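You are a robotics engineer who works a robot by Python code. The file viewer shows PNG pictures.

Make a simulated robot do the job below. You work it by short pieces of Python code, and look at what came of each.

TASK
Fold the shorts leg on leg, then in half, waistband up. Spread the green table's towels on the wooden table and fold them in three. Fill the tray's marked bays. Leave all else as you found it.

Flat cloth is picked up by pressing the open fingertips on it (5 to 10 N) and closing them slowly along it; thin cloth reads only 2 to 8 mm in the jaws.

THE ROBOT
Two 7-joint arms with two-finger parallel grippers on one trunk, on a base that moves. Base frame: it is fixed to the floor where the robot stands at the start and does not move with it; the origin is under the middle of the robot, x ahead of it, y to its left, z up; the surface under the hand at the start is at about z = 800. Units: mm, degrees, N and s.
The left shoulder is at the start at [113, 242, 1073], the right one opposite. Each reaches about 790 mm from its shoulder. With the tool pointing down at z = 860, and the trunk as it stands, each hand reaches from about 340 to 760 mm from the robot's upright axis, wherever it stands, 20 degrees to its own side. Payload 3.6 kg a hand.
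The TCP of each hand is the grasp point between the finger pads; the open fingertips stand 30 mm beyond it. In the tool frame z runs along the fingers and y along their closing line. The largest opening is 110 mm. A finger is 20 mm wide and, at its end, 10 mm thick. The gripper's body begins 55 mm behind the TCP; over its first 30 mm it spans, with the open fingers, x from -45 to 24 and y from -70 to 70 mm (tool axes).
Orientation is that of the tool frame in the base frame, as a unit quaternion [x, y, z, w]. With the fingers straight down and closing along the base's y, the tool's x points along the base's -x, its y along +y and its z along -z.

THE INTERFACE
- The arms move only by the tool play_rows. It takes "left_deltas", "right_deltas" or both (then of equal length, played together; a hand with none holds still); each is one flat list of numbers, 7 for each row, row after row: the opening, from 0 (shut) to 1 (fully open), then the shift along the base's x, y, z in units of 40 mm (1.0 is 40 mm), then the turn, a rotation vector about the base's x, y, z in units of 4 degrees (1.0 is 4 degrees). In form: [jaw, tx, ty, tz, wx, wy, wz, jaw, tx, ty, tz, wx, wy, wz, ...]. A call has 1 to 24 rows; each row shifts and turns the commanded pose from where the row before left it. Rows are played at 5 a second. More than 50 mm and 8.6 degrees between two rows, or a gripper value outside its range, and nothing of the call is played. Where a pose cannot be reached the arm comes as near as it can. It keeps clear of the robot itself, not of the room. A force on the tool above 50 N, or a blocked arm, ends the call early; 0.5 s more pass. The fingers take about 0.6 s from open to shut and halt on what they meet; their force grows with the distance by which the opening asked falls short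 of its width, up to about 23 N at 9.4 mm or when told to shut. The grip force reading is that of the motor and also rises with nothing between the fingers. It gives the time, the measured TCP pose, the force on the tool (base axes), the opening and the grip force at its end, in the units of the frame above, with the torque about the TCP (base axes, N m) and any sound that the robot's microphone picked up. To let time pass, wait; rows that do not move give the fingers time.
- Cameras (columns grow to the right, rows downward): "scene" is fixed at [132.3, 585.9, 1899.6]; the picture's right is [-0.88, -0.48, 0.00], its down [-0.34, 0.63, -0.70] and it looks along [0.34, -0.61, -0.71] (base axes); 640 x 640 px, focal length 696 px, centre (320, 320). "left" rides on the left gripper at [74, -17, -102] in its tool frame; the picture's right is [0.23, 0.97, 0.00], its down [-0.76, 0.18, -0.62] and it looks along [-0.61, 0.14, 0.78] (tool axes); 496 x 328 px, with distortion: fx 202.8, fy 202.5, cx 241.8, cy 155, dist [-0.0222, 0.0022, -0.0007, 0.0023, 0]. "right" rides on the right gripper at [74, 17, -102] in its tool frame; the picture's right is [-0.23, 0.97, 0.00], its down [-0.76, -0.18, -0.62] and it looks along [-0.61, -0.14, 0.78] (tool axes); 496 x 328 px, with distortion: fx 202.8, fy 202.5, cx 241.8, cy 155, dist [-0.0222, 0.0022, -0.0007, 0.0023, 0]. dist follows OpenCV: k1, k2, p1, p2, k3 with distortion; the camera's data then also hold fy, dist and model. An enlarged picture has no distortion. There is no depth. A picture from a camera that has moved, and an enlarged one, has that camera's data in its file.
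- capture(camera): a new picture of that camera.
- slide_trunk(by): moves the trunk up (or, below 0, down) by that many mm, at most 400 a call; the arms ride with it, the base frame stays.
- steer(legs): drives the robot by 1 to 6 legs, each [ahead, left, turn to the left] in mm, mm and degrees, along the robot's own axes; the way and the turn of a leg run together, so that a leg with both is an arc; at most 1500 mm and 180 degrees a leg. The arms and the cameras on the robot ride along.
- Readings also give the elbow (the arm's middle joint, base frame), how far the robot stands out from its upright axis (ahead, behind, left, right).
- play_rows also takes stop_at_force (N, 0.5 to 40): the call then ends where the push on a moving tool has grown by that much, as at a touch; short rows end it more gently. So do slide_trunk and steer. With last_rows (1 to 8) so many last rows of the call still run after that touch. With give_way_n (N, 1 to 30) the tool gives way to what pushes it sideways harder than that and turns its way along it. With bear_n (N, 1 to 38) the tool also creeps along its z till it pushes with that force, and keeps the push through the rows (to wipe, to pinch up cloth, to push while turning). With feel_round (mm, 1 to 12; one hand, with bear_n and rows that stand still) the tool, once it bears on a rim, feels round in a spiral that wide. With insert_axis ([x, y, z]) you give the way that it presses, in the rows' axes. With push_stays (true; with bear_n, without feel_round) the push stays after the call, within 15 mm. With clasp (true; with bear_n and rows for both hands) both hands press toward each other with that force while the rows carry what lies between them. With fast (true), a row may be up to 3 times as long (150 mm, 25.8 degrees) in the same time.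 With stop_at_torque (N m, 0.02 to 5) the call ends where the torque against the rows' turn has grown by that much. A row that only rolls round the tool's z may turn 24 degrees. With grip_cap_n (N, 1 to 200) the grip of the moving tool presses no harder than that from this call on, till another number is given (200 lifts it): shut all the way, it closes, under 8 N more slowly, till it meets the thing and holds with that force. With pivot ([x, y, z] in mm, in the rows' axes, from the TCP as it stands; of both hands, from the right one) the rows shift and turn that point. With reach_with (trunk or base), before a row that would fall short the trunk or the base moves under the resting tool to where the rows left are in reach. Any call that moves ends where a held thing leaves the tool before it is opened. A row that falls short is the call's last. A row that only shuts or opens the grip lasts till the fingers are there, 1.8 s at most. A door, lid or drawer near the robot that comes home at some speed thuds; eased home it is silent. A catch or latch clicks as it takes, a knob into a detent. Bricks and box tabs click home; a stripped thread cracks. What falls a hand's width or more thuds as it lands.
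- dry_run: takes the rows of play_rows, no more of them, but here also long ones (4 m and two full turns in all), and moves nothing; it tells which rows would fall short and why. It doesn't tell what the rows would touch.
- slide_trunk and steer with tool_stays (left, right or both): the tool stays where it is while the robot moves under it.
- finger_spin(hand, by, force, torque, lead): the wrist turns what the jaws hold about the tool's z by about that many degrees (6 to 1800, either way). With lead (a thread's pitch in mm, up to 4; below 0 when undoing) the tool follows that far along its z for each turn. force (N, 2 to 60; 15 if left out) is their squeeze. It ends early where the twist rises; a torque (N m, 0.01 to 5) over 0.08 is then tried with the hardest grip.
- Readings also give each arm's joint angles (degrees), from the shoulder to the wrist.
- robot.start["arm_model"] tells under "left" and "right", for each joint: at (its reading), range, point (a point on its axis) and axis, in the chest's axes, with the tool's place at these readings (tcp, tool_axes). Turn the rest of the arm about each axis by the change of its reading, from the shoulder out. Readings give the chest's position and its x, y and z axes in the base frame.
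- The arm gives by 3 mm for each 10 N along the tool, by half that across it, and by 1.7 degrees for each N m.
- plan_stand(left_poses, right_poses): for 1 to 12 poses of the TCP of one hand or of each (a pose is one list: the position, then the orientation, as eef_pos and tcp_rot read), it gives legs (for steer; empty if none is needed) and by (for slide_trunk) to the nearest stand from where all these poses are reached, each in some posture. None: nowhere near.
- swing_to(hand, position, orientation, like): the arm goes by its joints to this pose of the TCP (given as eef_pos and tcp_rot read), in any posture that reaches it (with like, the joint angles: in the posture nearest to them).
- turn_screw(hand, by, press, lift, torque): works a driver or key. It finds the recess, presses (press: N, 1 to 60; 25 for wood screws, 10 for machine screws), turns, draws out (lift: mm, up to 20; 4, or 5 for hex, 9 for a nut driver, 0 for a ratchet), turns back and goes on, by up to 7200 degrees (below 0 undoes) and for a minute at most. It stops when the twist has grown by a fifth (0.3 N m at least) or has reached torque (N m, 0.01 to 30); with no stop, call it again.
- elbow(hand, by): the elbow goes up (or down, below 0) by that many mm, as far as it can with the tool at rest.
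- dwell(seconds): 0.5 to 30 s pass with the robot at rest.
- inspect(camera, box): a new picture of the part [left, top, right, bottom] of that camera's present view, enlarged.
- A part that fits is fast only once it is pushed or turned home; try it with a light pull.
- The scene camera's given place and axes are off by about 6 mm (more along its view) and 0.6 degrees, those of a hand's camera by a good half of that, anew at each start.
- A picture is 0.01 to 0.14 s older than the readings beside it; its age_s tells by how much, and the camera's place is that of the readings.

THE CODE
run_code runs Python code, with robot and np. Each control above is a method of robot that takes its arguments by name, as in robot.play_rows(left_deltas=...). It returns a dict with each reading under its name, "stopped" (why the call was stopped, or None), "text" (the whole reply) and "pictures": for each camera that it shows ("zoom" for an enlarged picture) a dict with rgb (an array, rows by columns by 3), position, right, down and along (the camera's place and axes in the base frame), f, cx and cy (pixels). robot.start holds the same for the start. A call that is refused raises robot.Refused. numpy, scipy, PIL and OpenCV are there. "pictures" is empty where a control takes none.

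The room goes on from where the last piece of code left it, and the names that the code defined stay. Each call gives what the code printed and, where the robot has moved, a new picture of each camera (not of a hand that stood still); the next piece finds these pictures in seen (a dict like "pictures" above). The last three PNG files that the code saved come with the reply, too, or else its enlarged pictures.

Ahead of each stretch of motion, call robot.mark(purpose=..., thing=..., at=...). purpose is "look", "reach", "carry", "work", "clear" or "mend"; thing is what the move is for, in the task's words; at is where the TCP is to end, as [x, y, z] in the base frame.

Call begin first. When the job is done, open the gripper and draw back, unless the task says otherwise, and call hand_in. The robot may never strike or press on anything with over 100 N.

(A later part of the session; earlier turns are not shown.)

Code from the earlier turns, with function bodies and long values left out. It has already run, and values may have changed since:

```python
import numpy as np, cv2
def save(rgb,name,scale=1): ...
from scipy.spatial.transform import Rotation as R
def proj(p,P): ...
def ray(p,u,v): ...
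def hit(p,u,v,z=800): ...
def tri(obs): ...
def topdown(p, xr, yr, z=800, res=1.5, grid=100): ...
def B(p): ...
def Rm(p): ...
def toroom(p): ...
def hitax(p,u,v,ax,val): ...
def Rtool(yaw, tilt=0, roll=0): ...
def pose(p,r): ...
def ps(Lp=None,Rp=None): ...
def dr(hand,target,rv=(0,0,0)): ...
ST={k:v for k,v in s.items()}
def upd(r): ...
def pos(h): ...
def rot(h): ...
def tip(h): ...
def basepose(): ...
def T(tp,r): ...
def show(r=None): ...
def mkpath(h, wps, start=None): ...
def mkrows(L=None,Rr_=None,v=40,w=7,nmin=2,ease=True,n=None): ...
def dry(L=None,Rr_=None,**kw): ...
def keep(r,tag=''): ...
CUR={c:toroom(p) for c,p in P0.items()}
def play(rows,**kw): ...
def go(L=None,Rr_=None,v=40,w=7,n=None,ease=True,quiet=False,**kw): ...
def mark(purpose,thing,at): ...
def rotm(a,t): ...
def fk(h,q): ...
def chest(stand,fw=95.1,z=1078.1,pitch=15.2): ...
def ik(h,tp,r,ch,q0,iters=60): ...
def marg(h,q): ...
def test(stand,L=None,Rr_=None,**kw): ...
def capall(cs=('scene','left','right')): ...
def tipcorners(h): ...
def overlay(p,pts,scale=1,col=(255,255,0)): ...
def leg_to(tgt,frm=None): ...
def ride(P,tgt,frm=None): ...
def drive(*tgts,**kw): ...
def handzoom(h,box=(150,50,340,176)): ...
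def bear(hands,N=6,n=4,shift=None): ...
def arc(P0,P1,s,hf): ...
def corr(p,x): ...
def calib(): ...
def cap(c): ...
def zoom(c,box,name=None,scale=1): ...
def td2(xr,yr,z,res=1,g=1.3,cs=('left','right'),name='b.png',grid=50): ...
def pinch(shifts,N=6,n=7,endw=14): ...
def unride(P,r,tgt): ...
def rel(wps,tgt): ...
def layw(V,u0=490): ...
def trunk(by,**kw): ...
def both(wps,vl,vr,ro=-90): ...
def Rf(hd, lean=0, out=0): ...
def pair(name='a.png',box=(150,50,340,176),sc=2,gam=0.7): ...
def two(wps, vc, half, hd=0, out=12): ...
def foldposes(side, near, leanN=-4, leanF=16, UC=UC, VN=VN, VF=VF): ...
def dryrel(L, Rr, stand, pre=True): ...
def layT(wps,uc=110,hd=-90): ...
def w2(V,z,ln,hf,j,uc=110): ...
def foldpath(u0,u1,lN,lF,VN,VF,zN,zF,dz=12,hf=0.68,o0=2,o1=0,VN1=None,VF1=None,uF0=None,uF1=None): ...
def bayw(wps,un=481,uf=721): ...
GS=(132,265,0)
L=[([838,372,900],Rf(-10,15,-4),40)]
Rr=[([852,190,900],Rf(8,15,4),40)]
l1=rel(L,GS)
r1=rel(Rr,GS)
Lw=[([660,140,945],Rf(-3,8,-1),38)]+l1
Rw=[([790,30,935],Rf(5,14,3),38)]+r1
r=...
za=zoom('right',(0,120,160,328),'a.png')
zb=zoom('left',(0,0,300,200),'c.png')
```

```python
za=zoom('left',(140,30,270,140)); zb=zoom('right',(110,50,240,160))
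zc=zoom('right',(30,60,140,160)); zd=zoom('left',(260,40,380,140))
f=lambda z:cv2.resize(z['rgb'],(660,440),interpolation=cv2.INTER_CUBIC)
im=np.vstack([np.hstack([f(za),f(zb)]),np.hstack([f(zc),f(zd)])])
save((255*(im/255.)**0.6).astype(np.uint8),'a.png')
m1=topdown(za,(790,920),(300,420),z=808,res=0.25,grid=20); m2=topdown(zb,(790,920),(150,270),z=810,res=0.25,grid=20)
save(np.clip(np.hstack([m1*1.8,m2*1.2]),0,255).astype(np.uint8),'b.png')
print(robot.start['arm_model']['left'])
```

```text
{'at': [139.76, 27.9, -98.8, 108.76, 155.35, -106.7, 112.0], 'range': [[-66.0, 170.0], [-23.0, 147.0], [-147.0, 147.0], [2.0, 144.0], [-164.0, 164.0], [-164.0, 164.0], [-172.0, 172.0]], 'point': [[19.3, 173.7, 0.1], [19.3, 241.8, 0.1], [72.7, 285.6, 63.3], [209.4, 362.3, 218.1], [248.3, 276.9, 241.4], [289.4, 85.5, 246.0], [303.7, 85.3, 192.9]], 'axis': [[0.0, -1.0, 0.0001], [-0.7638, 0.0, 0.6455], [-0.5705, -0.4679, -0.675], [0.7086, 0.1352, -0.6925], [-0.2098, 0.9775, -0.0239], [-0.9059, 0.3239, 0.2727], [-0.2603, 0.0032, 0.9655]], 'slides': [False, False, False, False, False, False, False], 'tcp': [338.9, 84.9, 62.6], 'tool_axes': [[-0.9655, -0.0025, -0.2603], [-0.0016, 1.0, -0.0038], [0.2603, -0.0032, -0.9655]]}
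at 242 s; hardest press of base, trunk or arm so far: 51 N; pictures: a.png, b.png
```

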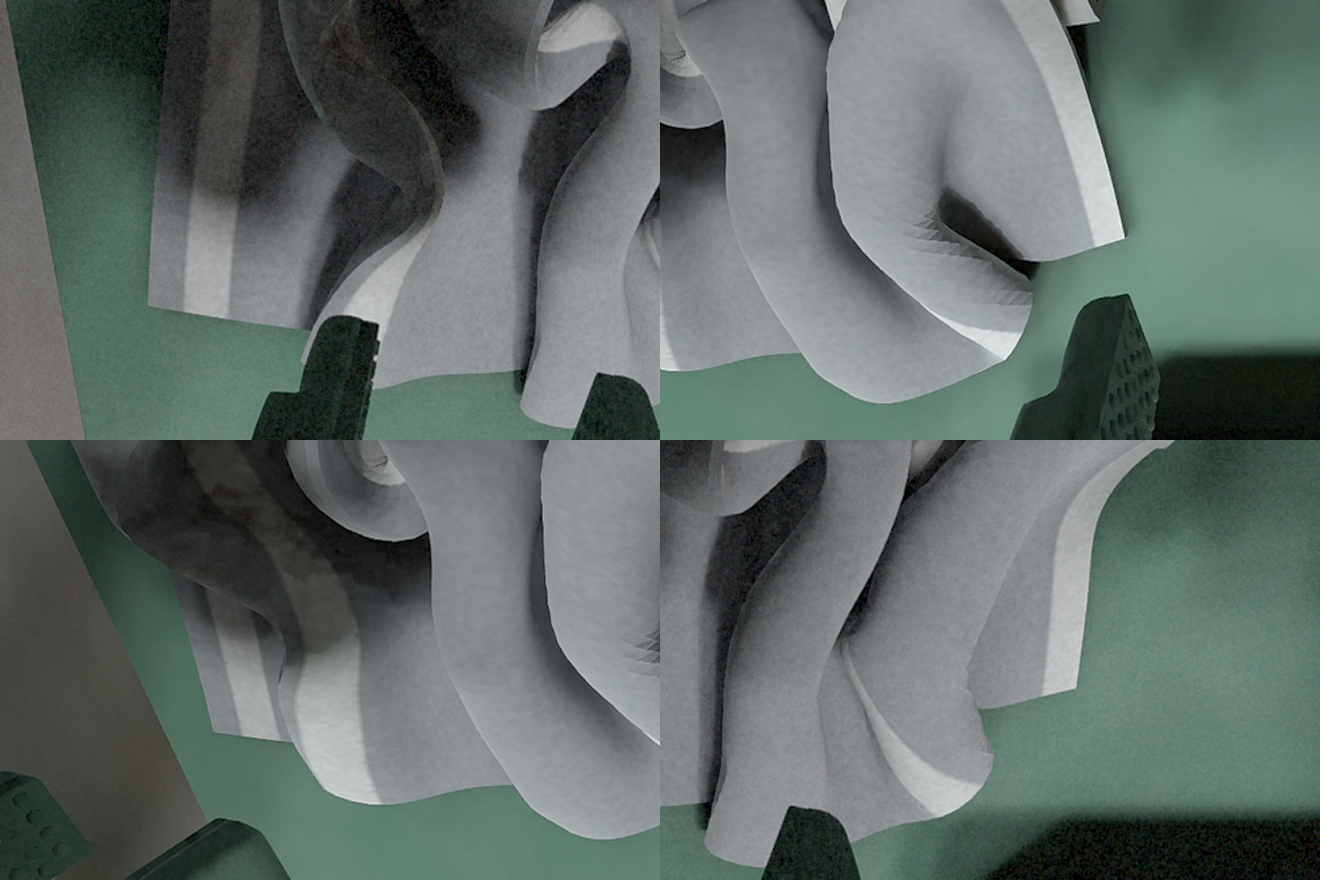

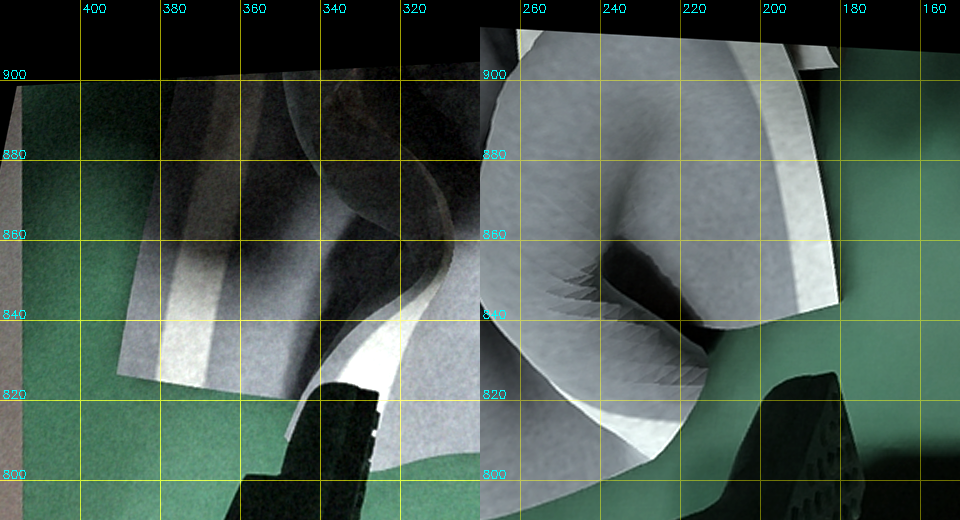

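```python
def seg_d(a,b):
    P=a+np.linspace(0,1,30)[:,None]*(b-a)
    return np.min(np.hypot(np.maximum(610-P[:,0],0),np.maximum(500-P[:,1],0)))
def armpred(stand,tp,r,h='left'):
    sg=1 if h=='left' else -1
    S=np.array([stand[0],stand[1],1114.])+R.from_euler('z',stand[2],degrees=True).apply([101,sg*242,0])
    W=np.array(tp,float)-r.apply([0,0,220]); d=np.linalg.norm(W-S); e=(W-S)/d
    a=(313**2-290**2+d*d)/(2*d); o=np.sqrt(max(313**2-a*a,0)); n=np.cross([0,0,sg],e); n/=np.linalg.norm(n)
    E=S+a*e+o*n
    return dict(d=round(d),E=np.round(E).tolist(),clear=round(min(seg_d(E,W)-48,seg_d(S,E)-55)))
b=basepose(); print('now',armpred(b,tip('left'),rot('left')))
G1=(140,145,10)
for s in np.linspace(0,1,5):
    st=b+(np.array(G1)-b)*s; print(np.round(st),armpred(st,tip('left'),rot('left')),armpred(st,tip('right'),rot('right'),'right')['d'])
print('right corner',armpred(G1,(864,196,812),Rf(10,16,4),'right'))
Lw=[(tip('left'),rot('left'),40)]; Rw=[([860,196,860],Rf(10,16,4),34),([864,196,812],Rf(10,16,4),34)]
print(dry(rel(Lw*2,G1),rel(Rw,G1),v=30))
# gripper body against the tray's far rim
for ln in(12,14,16):
    Q=Rf(10,ln,4); t=T([864,196,810],Q)
    print(ln,[np.round(t+Q.apply([-45,y,-55])).tolist() for y in(-70,-25,0,70)])
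```

```text
now {'d': 565, 'E': [532.0, 485.0, 1112.0], 'clear': 6}
[127. 189.   1.] {'d': 565, 'E': [532.0, 485.0, 1112.0], 'clear': 6} 587
[130. 178.   3.] {'d': 570, 'E': [527.0, 475.0, 1112.0], 'clear': 15} 576
[133. 167.   5.] {'d': 575, 'E': [521.0, 463.0, 1112.0], 'clear': 25} 566
[137. 156.   8.] {'d': 581, 'E': [515.0, 451.0, 1112.0], 'clear': 36} 556
[140. 145.  10.] {'d': 586, 'E': [508.0, 436.0, 1112.0], 'clear': 48} 546
right corner {'d': 587, 'E': [584.0, -9.0, 1067.0], 'clear': 282}
6 rows: every row is in reach
True
12 [[791.0, 248.0, 888.0], [800.0, 204.0, 885.0], [804.0, 179.0, 884.0], [817.0, 111.0, 879.0]]
14 [[789.0, 248.0, 886.0], [797.0, 204.0, 883.0], [802.0, 179.0, 881.0], [815.0, 110.0, 877.0]]
16 [[786.0, 247.0, 884.0], [795.0, 203.0, 881.0], [799.0, 179.0, 879.0], [813.0, 110.0, 874.0]]
at 242 s; hardest press of base, trunk or arm so far: 51 N; pictures: scene
```

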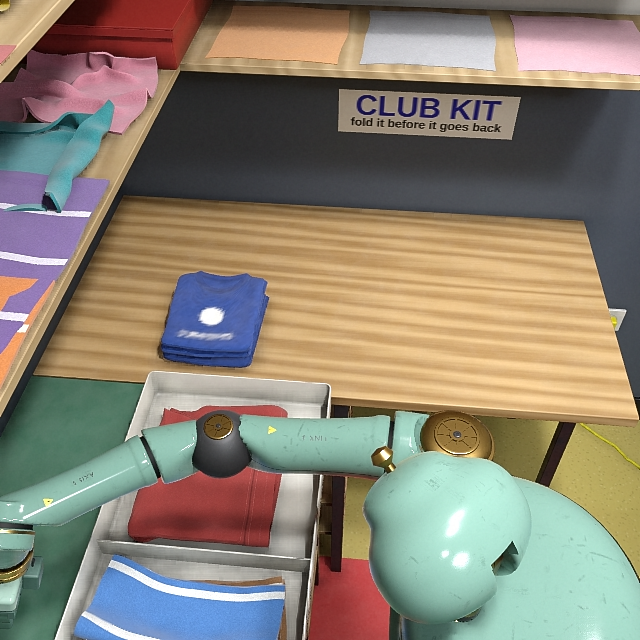

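```python
mark('mend','left arm off the cabinet',pos('left'))
r=drive(G1,tool_stays='both')
print(armpred(basepose(),tip('left'),rot('left')))
Lw=[(tip('left')+[0,-4,30],rot('left'),36),(tip('left')+[0,-6,48],rot('left'),36)]
Rw=[([855,165,868],Rf(9,16,4),34),([861,195,846],Rf(10,16,4),33)]
if not r['stopped'] and dry(Lw,Rw,v=22):
    mark('reach','grey towel: right corner',[856,192,875])
    r=go(Lw,Rw,v=22)
    capall()
    z=zoom('right',(150,50,340,176),'a.png',2)
    save(np.clip(1.2*topdown(z,(800,920),(140,260),z=810,res=0.25,grid=20),0,255).astype(np.uint8),'b.png')
```

```text
Traceback (most recent call last):
  File "code102", line 2, in <module>
    r=drive(G1,tool_stays='both')
  File "code16", line 16, in drive
    r=upd(robot.steer(legs=legs,**kw)); show(r); return r
                                        ~~~~^^^
  File "code10", line 19, in show
    known=set(s.keys())|{'pictures','text'}
              ^^^^^^
AttributeError: 'numpy.float64' object has no attribute 'keys'
at 244 s; hardest press of base, trunk or arm so far: 51 N; pictures: scene
```

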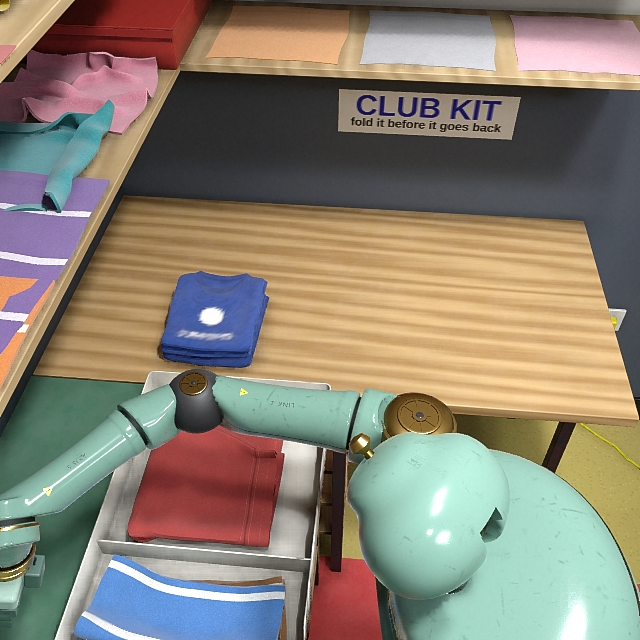

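```python
s=robot.start
import types
short=set()
for k,vv in list(globals().items()):
    if isinstance(vv,types.FunctionType) and vv.__code__.co_filename.startswith('code'):
        for nme in vv.__code__.co_names:
            if nme in globals() and len(nme)<=3: short.add((nme,type(globals()[nme]).__name__))
print(short)
print(basepose(),tip('left'),tip('right')); print(ST.get('stopped'),ST.get('text'))
print(armpred(basepose(),tip('left'),rot('left')))
```

```text
{('rl', 'int'), ('tip', 'function'), ('AMn', 'dict'), ('B', 'function'), ('st', 'ndarray'), ('s', 'dict'), ('cap', 'function'), ('rot', 'function'), ('T', 'function'), ('RMr', 'Rotation'), ('JAW', 'dict'), ('Rf', 'function'), ('OBS', 'list'), ('ray', 'function'), ('R', 'type'), ('SX', 'ndarray'), ('fk', 'function'), ('pos', 'function'), ('ik', 'function'), ('rel', 'function'), ('TH', 'float64'), ('ST', 'dict'), ('Rm', 'function'), ('CUR', 'dict'), ('RM', 'ndarray'), ('np', 'module'), ('x', 'int'), ('upd', 'function'), ('cv2', 'module')}
[143.49580315 145.24188266  10.        ] [832.64514842 306.8356719  898.8561971 ] [849.84968332 127.44110073 900.89851416]
None time: 243.5
left_eef_pos: [640.8, 605.9, 927.8]
left_tcp_rot: [0.985, 0.11, 0.131, 0.021]
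left_ft_force: [0.4, 0.1, -0.5]
left_wrist_torque: [0.0, 0.05, -0.01]
left_width: 40.2
left_grip_force: 0.1
left_joint angles: [96.3, 0.5, -69.8, 38.6, 100.1, -98.5, -134.2]
left_elbow: [301.8, 595.0, 1084.8]
right_eef_pos: [728.5, 441.0, 929.8]
right_tcp_rot: [0.952, 0.275, 0.117, -0.068]
right_ft_force: [-0.7, 0.2, -0.8]
right_wrist_torque: [-0.02, -0.11, -0.04]
right_width: 40.2
right_grip_force: 0.0
right_joint angles: [105.4, 20.5, -94.6, 62.3, -119.5, 88.3, 17.3]
right_elbow: [587.1, 134.0, 1122.2]
trunk travel left (down, up): [-227.0, 536.0]
robot x, y, heading: [76.0, 189.5, 32.8]
stands out: [770.0, 300.0, 300.0, 390.0]
chest position: [141.9, 233.5, 1114.3]
chest axes: [[0.8208, 0.5269, -0.2208], [-0.5402, 0.8415, -0.0002], [0.1857, 0.1194, 0.9753]]
hardest press of base, trunk or arm so far: 51 N
stops so far: 1
{'d': 584, 'E': [511.0, 440.0, 1112.0], 'clear': 44}
at 244 s; hardest press of base, trunk or arm so far: 51 N; pictures: none, as the robot has not moved
```

```python
Lw=[(tip('left')+[0,-4,30],rot('left'),36),(tip('left')+[0,-6,48],rot('left'),36)]
Rw=[([855,165,868],Rf(9,16,4),34),([861,195,846],Rf(10,16,4),33)]
if dry(Lw,Rw,v=22):
    mark('reach','grey towel: right corner',[856,192,875])
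    r=go(Lw,Rw,v=22)
    capall()
    z=zoom('right',(150,50,340,176),'a.png',2)
    save(np.clip(1.2*topdown(z,(800,920),(140,260),z=810,res=0.25,grid=20),0,255).astype(np.uint8),'b.png')
```

```text
6 rows: every row is in reach
  * left joints allow a turn about the tool's z of [40.0, -310.0]
  * right joints allow a turn about the tool's z of [160.0, -190.0]
  * hardest press of base, trunk or arm so far 51 N
  * stops so far 1
left tip [833.1 300.6 946.7] z [ 0.24 -0.11 -0.96] y [-0.19 -0.98  0.07] w 37.1 g 0.0 F [ 0.3 -0.4 -0.5] elb [ 511.  421. 1112.] q [101, -1, -68, 36, 103, -104, -132]
right tip [860.8 194.2 845.3] z [ 0.26  0.11 -0.96] y [ 0.19 -0.98 -0.06] w 34.1 g 0.1 F [-0.5  0.2 -0.6] elb [ 590.  -24. 1087.] q [99, 6, -94, 44, -120, 82, 16]
t 245.3 base [143.5 145.3  10. ] chest [ 222.  160. 1114.] out [770.0, 300.0, 300.0, 310.0] trunk [-227.0, 536.0]
at 245 s; hardest press of base, trunk or arm so far: 51 N; pictures: scene, right, left, a.png, b.png
```

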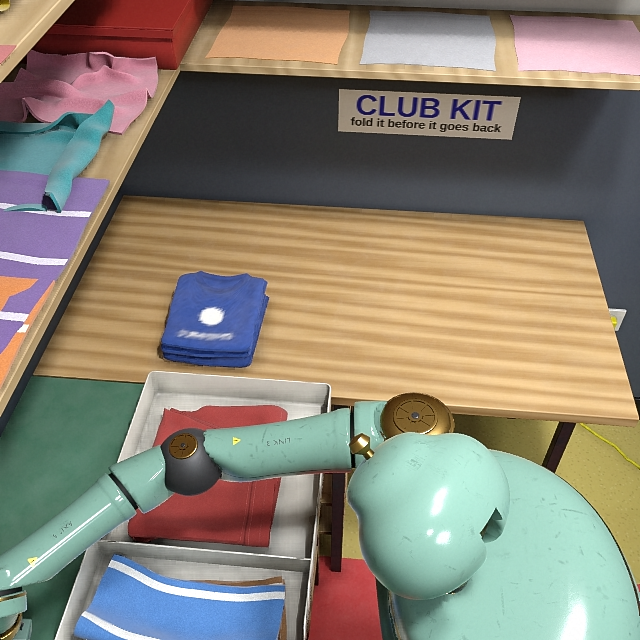

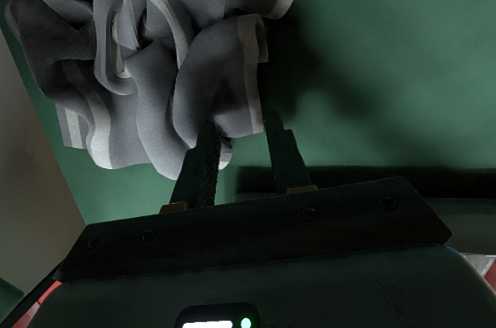

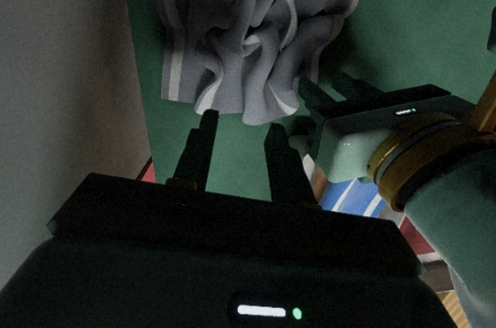

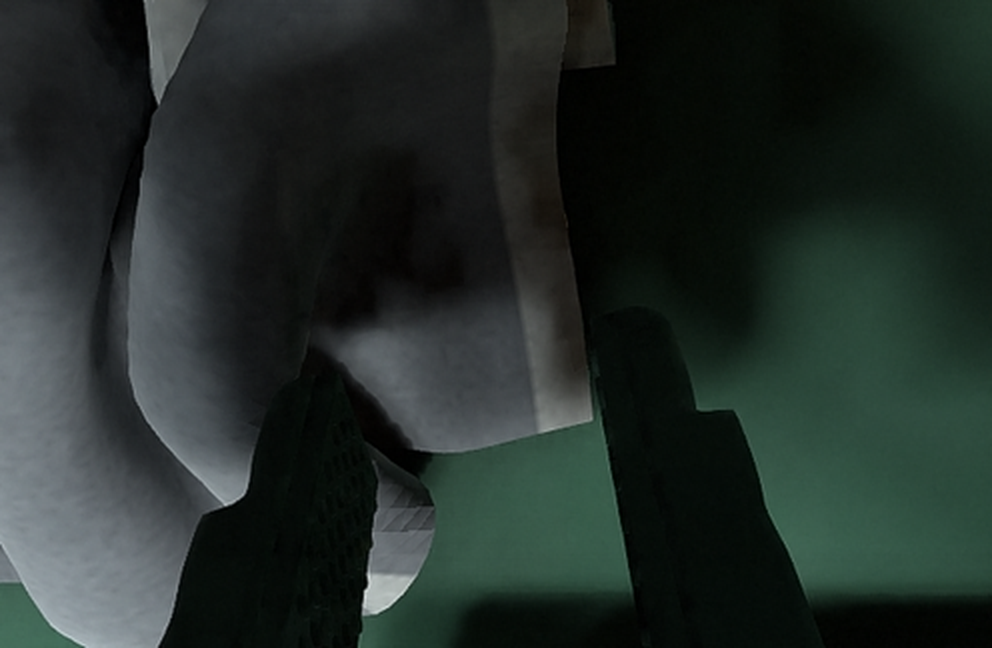

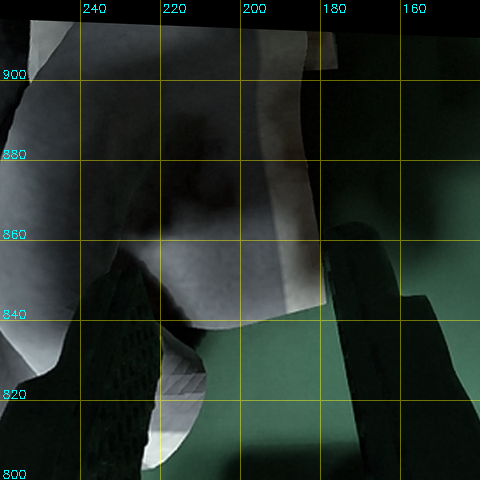

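```python
Rw=[([862,196,828],Rf(10,16,4),33),([862,196.5,813],Rf(10,16,4),33)]
if dry(None,Rw,v=14):
    mark('reach','grey towel: right corner',[854,193,840])
    r=go(None,Rw,v=14,quiet=True)
    r=bear(['right'],6,4); show(r)
    cap('right'); z1=zoom('right',(150,50,340,176))
    if not r['stopped']:
        r=pinch({'right':[0,0,0]},N=6,n=5,endw=14); show(r)
        cap('right'); z2=zoom('right',(150,50,340,176))
        im=np.vstack([cv2.resize(z['rgb'],None,fx=1.7,fy=1.7,interpolation=cv2.INTER_CUBIC) for z in(z1,z2)])
        save((255*(im/255.)**0.55).astype(np.uint8),'a.png')
```

```text
5 rows: every row is in reach
  * left_mean force [0.32, -0.24, -0.62]
  * right_mean force [-0.98, -1.46, 2.78]
  * right joints allow a turn about the tool's z of [160.0, -190.0]
  * hardest press of base, trunk or arm so far 51 N
  * stops so far 1
left tip [832.4 300.3 946.9] z [ 0.24 -0.11 -0.96] y [-0.19 -0.98  0.07] w 37.1 g 0.1 F [ 0.3 -0.4 -0.7] elb [ 511.  421. 1111.] q [101, -1, -68, 36, 103, -104, -132]
right tip [862.6 197.3 811.2] z [ 0.26  0.12 -0.96] y [ 0.19 -0.98 -0.07] w 33.1 g 0.0 F [-2.2 -2.   5.9] elb [ 585.   -9. 1066.] q [95, 3, -94, 38, -119, 78, 14]
t 247.9 base [143.5 145.2  10. ] chest [ 221.  160. 1114.] out [770.0, 300.0, 300.0, 300.0] trunk [-227.0, 536.0]
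  * left_mean force [0.28, -0.32, -0.77]
  * right_mean force [-0.16, -1.88, 5.3]
  * right joints allow a turn about the tool's z of [160.0, -190.0]
  * hardest press of base, trunk or arm so far 51 N
  * stops so far 1
left tip [832.  300.6 947.6] z [ 0.24 -0.11 -0.96] y [-0.19 -0.98  0.07] w 37.1 g 0.0 F [ 0.1 -0.2 -1. ] elb [ 511.  421. 1111.] q [101, -1, -68, 36, 103, -104, -132]
right tip [863.7 198.  810.6] z [ 0.26  0.12 -0.96] y [ 0.19 -0.98 -0.07] w 8.5 g 15.7 F [-2.  -1.   6.5] elb [ 584.   -5. 1066.] q [95, 2, -94, 36, -119, 78, 13]
t 249.9 base [143.5 145.3  10. ] chest [ 220.  160. 1114.] out [780.0, 300.0, 300.0, 300.0] trunk [-227.0, 536.0]
at 250 s; hardest press of base, trunk or arm so far: 51 N; pictures: scene, right, a.png
```

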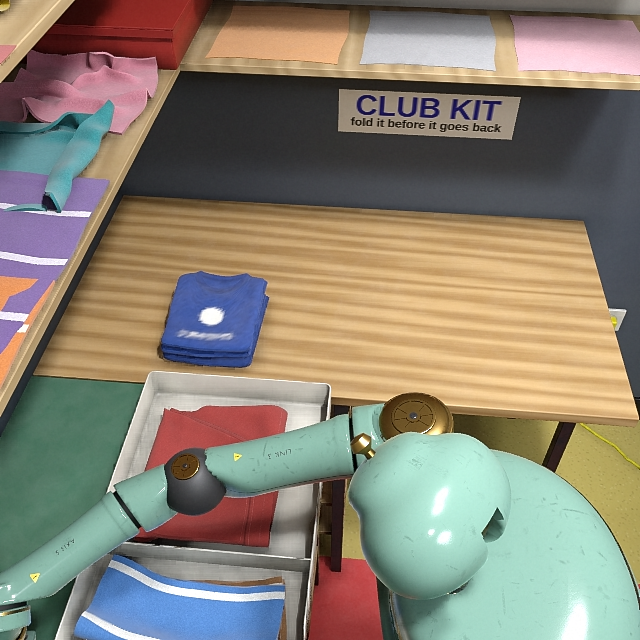

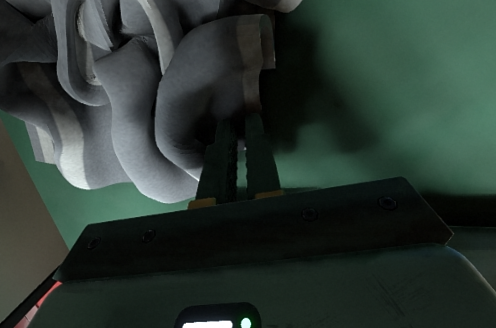

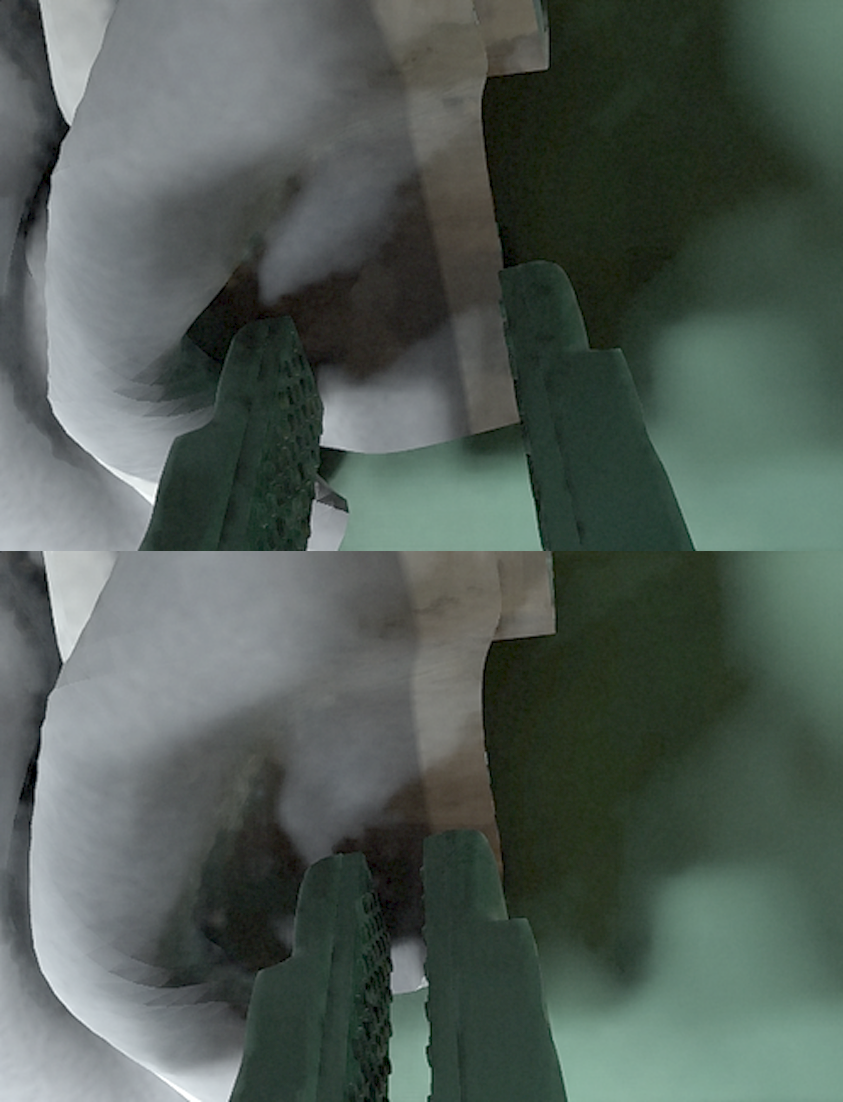

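```python
z=zoom('right',(200,90,284,170))
im=cv2.resize(z['rgb'],None,fx=2,fy=2,interpolation=cv2.INTER_CUBIC)
save(np.clip(255*(im/110.)**0.6,0,255).astype(np.uint8),'a.png')
z2=zoom('left',(270,50,370,130))
im=cv2.resize(z2['rgb'],None,fx=2,fy=2,interpolation=cv2.INTER_CUBIC)
save(np.clip(255*(im/130.)**0.6,0,255).astype(np.uint8),'b.png')
r=robot.capture(camera='right'); print({k:v for k,v in r.items() if 'width' in k or 'grip' in k or k=='time'})
```

```text
{}
at 250 s; hardest press of base, trunk or arm so far: 51 N; pictures: a.png, b.png
```

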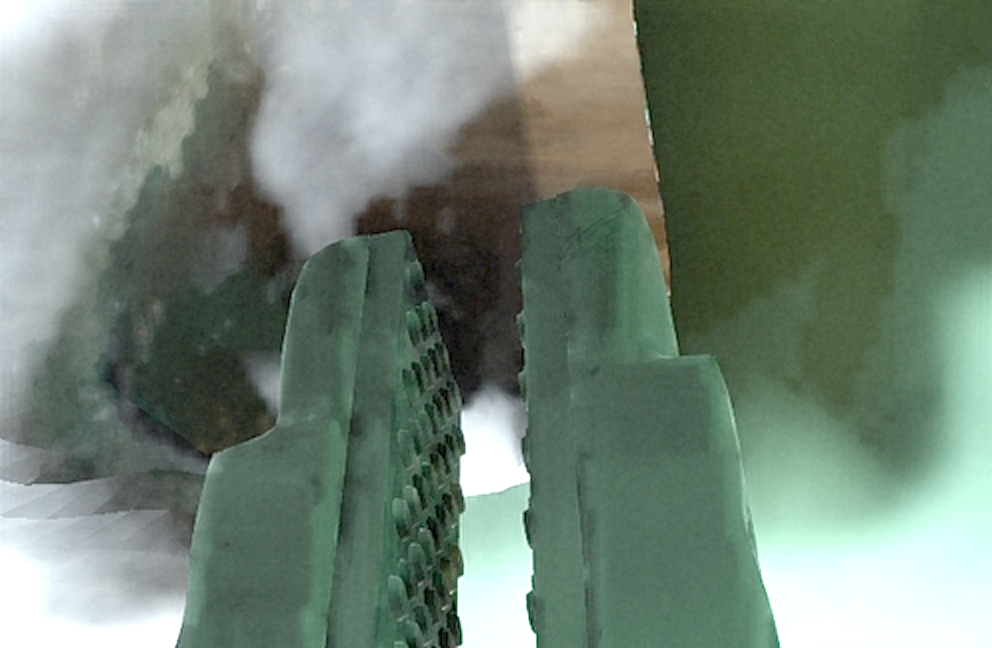

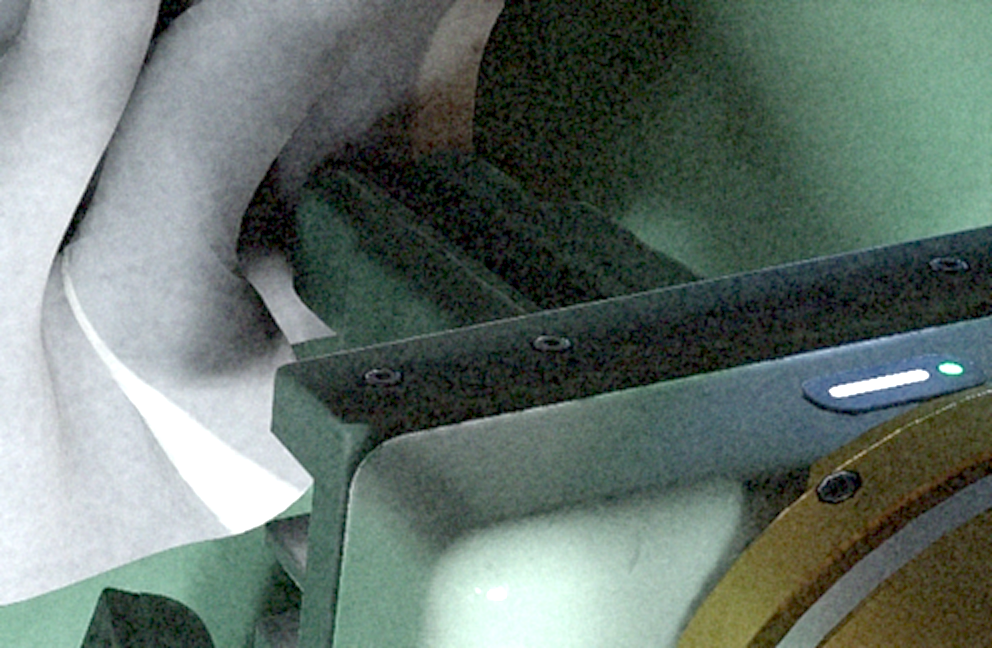

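```python
Rw=[([863,194,833],Rf(10,16,4),0)]
mark('carry','grey towel: right corner',[855,191,860])
r=go(None,Rw,v=10)
cap('right'); z=zoom('right',(150,50,340,176))
im=cv2.resize(z['rgb'],None,fx=2,fy=2,interpolation=cv2.INTER_CUBIC)
save((255*(im/255.)**0.55).astype(np.uint8),'a.png')
```

```text
* right joints allow a turn about the tool's z of [160.0, -190.0]
  * hardest press of base, trunk or arm so far 51 N
  * stops so far 1
left tip [832.7 300.4 946.9] z [ 0.24 -0.11 -0.96] y [-0.19 -0.98  0.07] w 37.1 g 0.0 F [ 0.2 -0.3 -0.9] elb [ 511.  421. 1112.] q [101, -1, -68, 36, 103, -104, -132]
right tip [863.4 193.4 830. ] z [ 0.26  0.12 -0.96] y [ 0.19 -0.98 -0.07] w 7.7 g 17.3 F [ 0.1  0.5 -1.2] elb [ 588.  -21. 1078.] q [97, 5, -94, 42, -119, 80, 15]
t 251.5 base [143.5 145.3  10. ] chest [ 221.  160. 1114.] out [770.0, 300.0, 300.0, 310.0] trunk [-227.0, 536.0]
at 251 s; hardest press of base, trunk or arm so far: 51 N; pictures: scene, right, a.png
```

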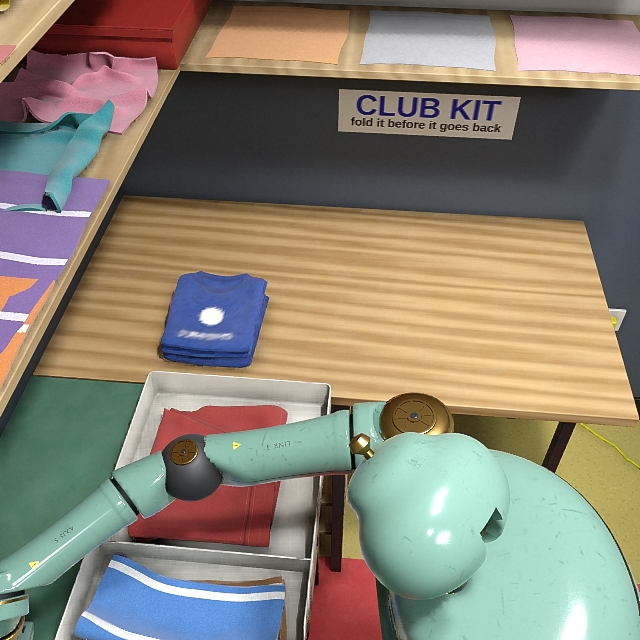

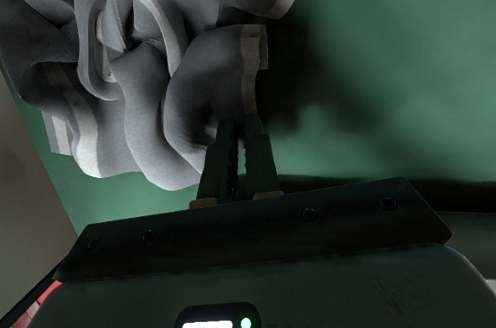

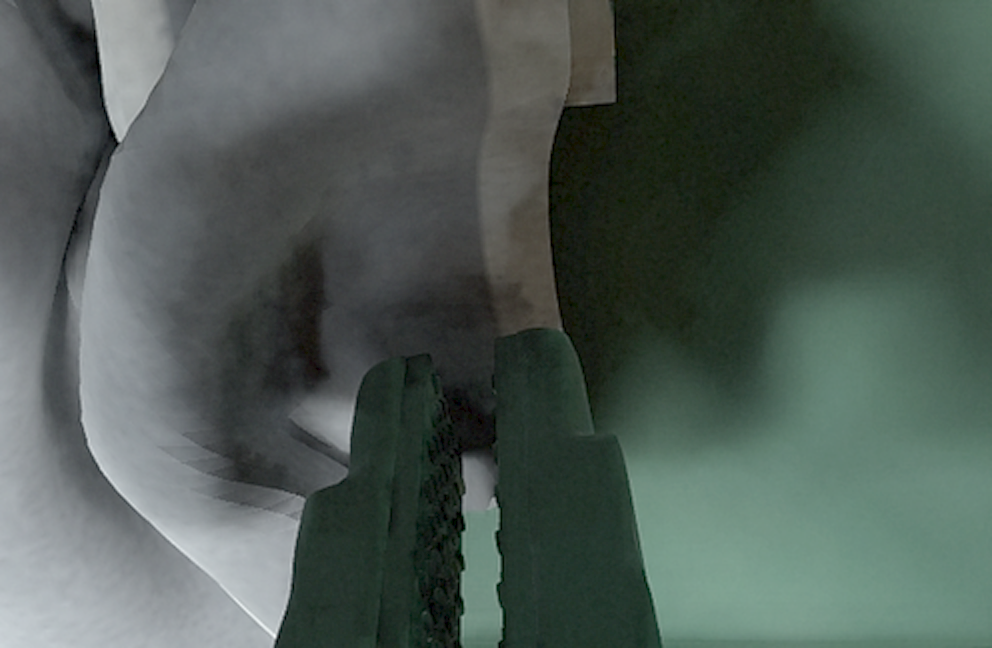

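```python
G2=(138,-10,0)
print(ride(tip('right'),G2).round(),ride(tip('left'),G2).round())
mark('carry','grey towel: right corner',ride(pos('right'),G2))
r=drive(G2)
capall()
td2((760,1060),(-130,420),808,res=0.9,g=1.5)
```

```text
[855. -88. 830.] [844.  23. 947.]
  * hardest press of base, trunk or arm so far 51 N
  * stops so far 1
left tip [842.8  20.8 946.7] z [ 0.21 -0.15 -0.96] y [-0.36 -0.93  0.07] w 37.1 g 0.0 F [ 0.2 -0.2 -0.4] elb [ 548.  197. 1111.] q [101, -1, -68, 36, 103, -104, -132]
right tip [854.3 -89.5 830.2] z [ 0.28  0.07 -0.96] y [ 0.02 -1.   -0.07] w 3.5 g 22.9 F [-0.2  0.6 -0.8] elb [ 545. -249. 1078.] q [97, 5, -94, 41, -120, 80, 15]
t 253.6 base [138.1  -6.2  -0.3] chest [ 216.   -8. 1114.] out [770.0, 300.0, 300.0, 310.0] trunk [-227.0, 536.0]
at 254 s; hardest press of base, trunk or arm so far: 51 N; pictures: scene, right, left, b.png
```

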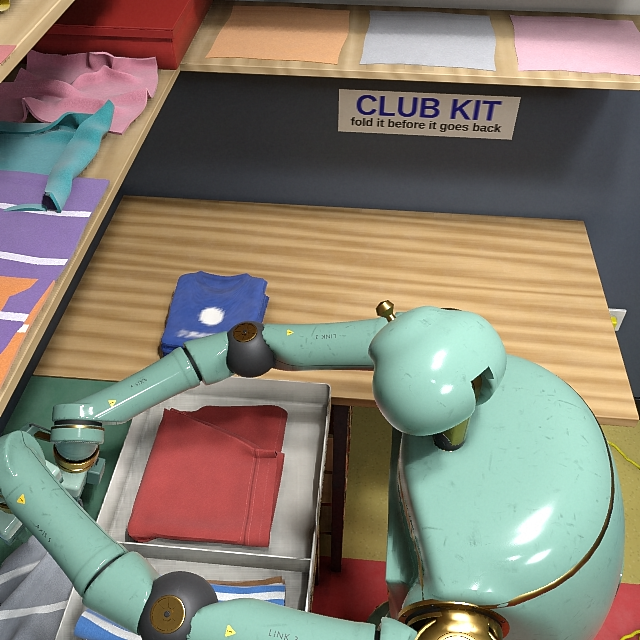

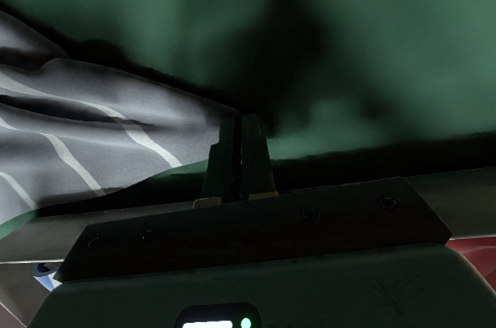

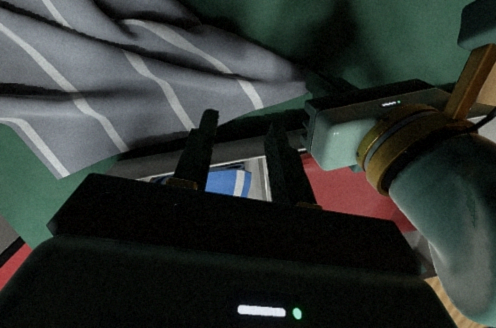

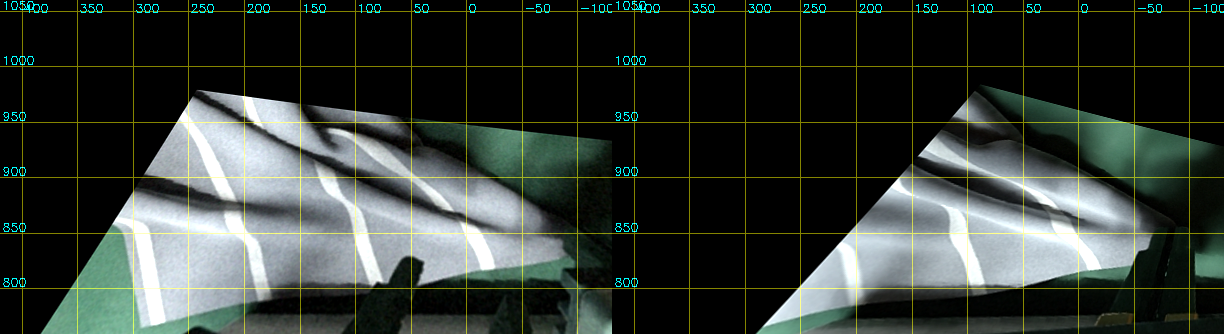

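```python
Lw=[([812,170,925],Rf(-2,14,-4),37),([785,280,850],Rf(12,12,-4),37)]
for w_ in Lw+[([786,282,810],Rf(12,12,-4),37)]: print(armpred(basepose(),w_[0],w_[1]))
if dry(Lw,None,v=36):
    mark('reach','grey towel: left corner',[779,281,880])
    r=go(Lw,None,v=36)
    cap('left')
    z=zoom('left',(130,30,360,182))
    im=cv2.resize(z['rgb'],None,fx=2,fy=2,interpolation=cv2.INTER_CUBIC)
    save((255*(im/255.)**0.6).astype(np.uint8),'a.png')
    save(np.clip(1.5*topdown(z,(730,860),(220,350),z=808,res=0.25,grid=20),0,255).astype(np.uint8),'b.png')
```

```text
{'d': 522, 'E': [527.0, 360.0, 1127.0], 'clear': 108}
{'d': 502, 'E': [486.0, 428.0, 1088.0], 'clear': 76}
{'d': 508, 'E': [486.0, 424.0, 1067.0], 'clear': 78}
11 rows: every row is in reach
  * left joints allow a turn about the tool's z of [70.0, -280.0]
  * hardest press of base, trunk or arm so far 51 N
  * stops so far 1
left tip [786.1 279.5 850.1] z [ 0.22 -0.03 -0.97] y [ 0.19 -0.98  0.07] w 37.1 g 0.1 F [-0.2 -0.2 -0.4] elb [ 480.  420. 1044.] q [85, 42, -69, 78, 101, -102, -104]
right tip [854.2 -89.1 830.1] z [ 0.28  0.07 -0.96] y [ 0.02 -1.   -0.07] w 3.5 g 22.9 F [ 0.1  0.7 -0.9] elb [ 546. -250. 1078.] q [97, 5, -94, 42, -120, 80, 15]
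t 257.0 base [138.1  -6.1  -0.3] chest [ 216.   -8. 1114.] out [770.0, 300.0, 500.0, 310.0] trunk [-227.0, 536.0]
at 257 s; hardest press of base, trunk or arm so far: 51 N; pictures: scene, left, a.png, b.png
```

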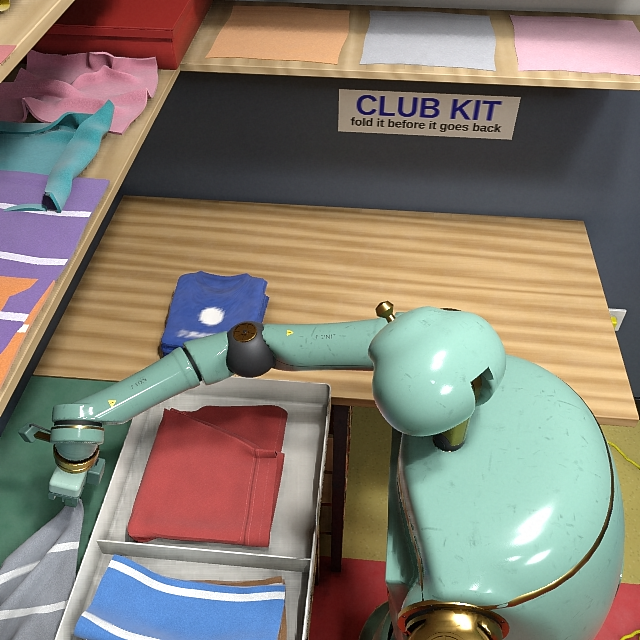

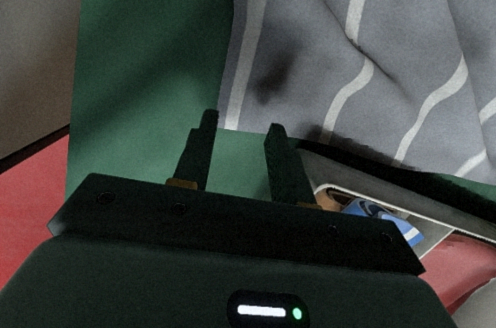

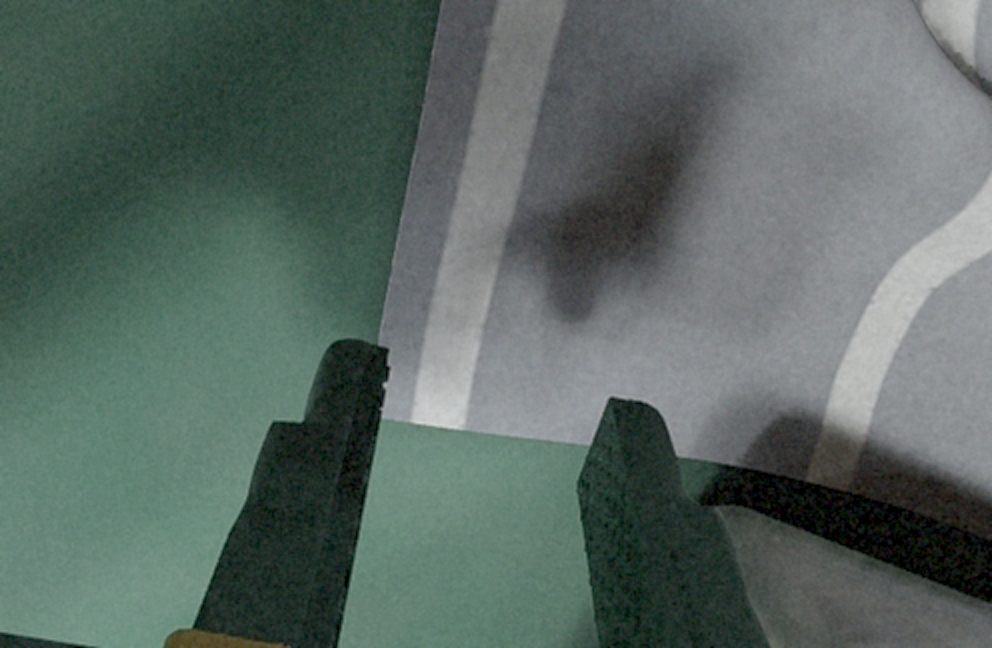

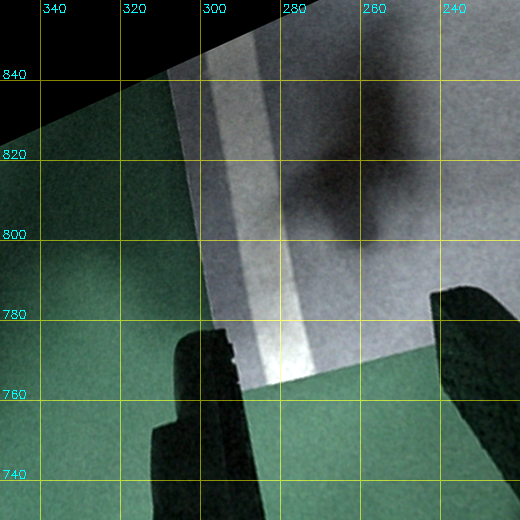

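```python
Lw=[([783,281,828],Rf(11,12,-4),37),([782.5,281.5,811],Rf(11,12,-4),37)]
if dry(Lw,None,v=15):
    mark('reach','grey towel: left corner',[776,282,838])
    r=go(Lw,None,v=15,quiet=True)
    r=bear(['left'],6,4); show(r)
    cap('left'); z1=zoom('left',(150,50,340,176))
    if not r['stopped']:
        r=pinch({'left':[0,0,0]},N=6,n=5,endw=14); show(r)
        cap('left'); z2=zoom('left',(150,50,340,176))
        im=np.vstack([cv2.resize(z['rgb'],None,fx=1.7,fy=1.7,interpolation=cv2.INTER_CUBIC) for z in(z1,z2)])
        save((255*(im/255.)**0.55).astype(np.uint8),'a.png')
```

```text
5 rows: every row is in reach
  * left_mean force [-0.72, 0.02, 2.7]
  * right_mean force [-0.33, 0.69, -0.84]
  * left joints allow a turn about the tool's z of [60.0, -280.0]
  * hardest press of base, trunk or arm so far 51 N
  * stops so far 1
left tip [782.8 281.7 806.5] z [ 0.21 -0.03 -0.98] y [ 0.18 -0.98  0.07] w 36.2 g 0.0 F [-1.7  1.4  5.5] elb [ 476.  416. 1023.] q [80, 41, -69, 75, 97, -96, -108]
right tip [853.6 -89.  830.2] z [ 0.28  0.07 -0.96] y [ 0.02 -1.   -0.07] w 3.5 g 23.0 F [-0.1  0.6 -0.9] elb [ 546. -250. 1078.] q [97, 5, -94, 42, -120, 80, 15]
t 259.7 base [138.1  -6.1  -0.3] chest [ 216.   -8. 1114.] out [770.0, 300.0, 500.0, 310.0] trunk [-227.0, 536.0]
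  * left_mean force [2.15, -4.02, 5.92]
  * right_mean force [-0.63, 1.14, -0.98]
  * left joints allow a turn about the tool's z of [60.0, -280.0]
  * hardest press of base, trunk or arm so far 51 N
  * stops so far 1
left tip [783.9 277.6 807.3] z [ 0.22 -0.04 -0.97] y [ 0.17 -0.98  0.08] w 4.6 g 20.4 F [ 1.5 -6.4  7.4] elb [ 476.  416. 1022.] q [80, 41, -69, 76, 96, -95, -108]
right tip [853.6 -89.4 830.1] z [ 0.28  0.07 -0.96] y [ 0.02 -1.   -0.07] w 3.5 g 22.8 F [-0.3  2.1 -1. ] elb [ 545. -251. 1078.] q [97, 5, -94, 42, -120, 80, 15]
t 262.3 base [138.1  -6.1  -0.3] chest [ 216.   -9. 1113.] out [770.0, 300.0, 500.0, 310.0] trunk [-227.0, 536.0]
at 262 s; hardest press of base, trunk or arm so far: 51 N; pictures: scene, left, a.png
```

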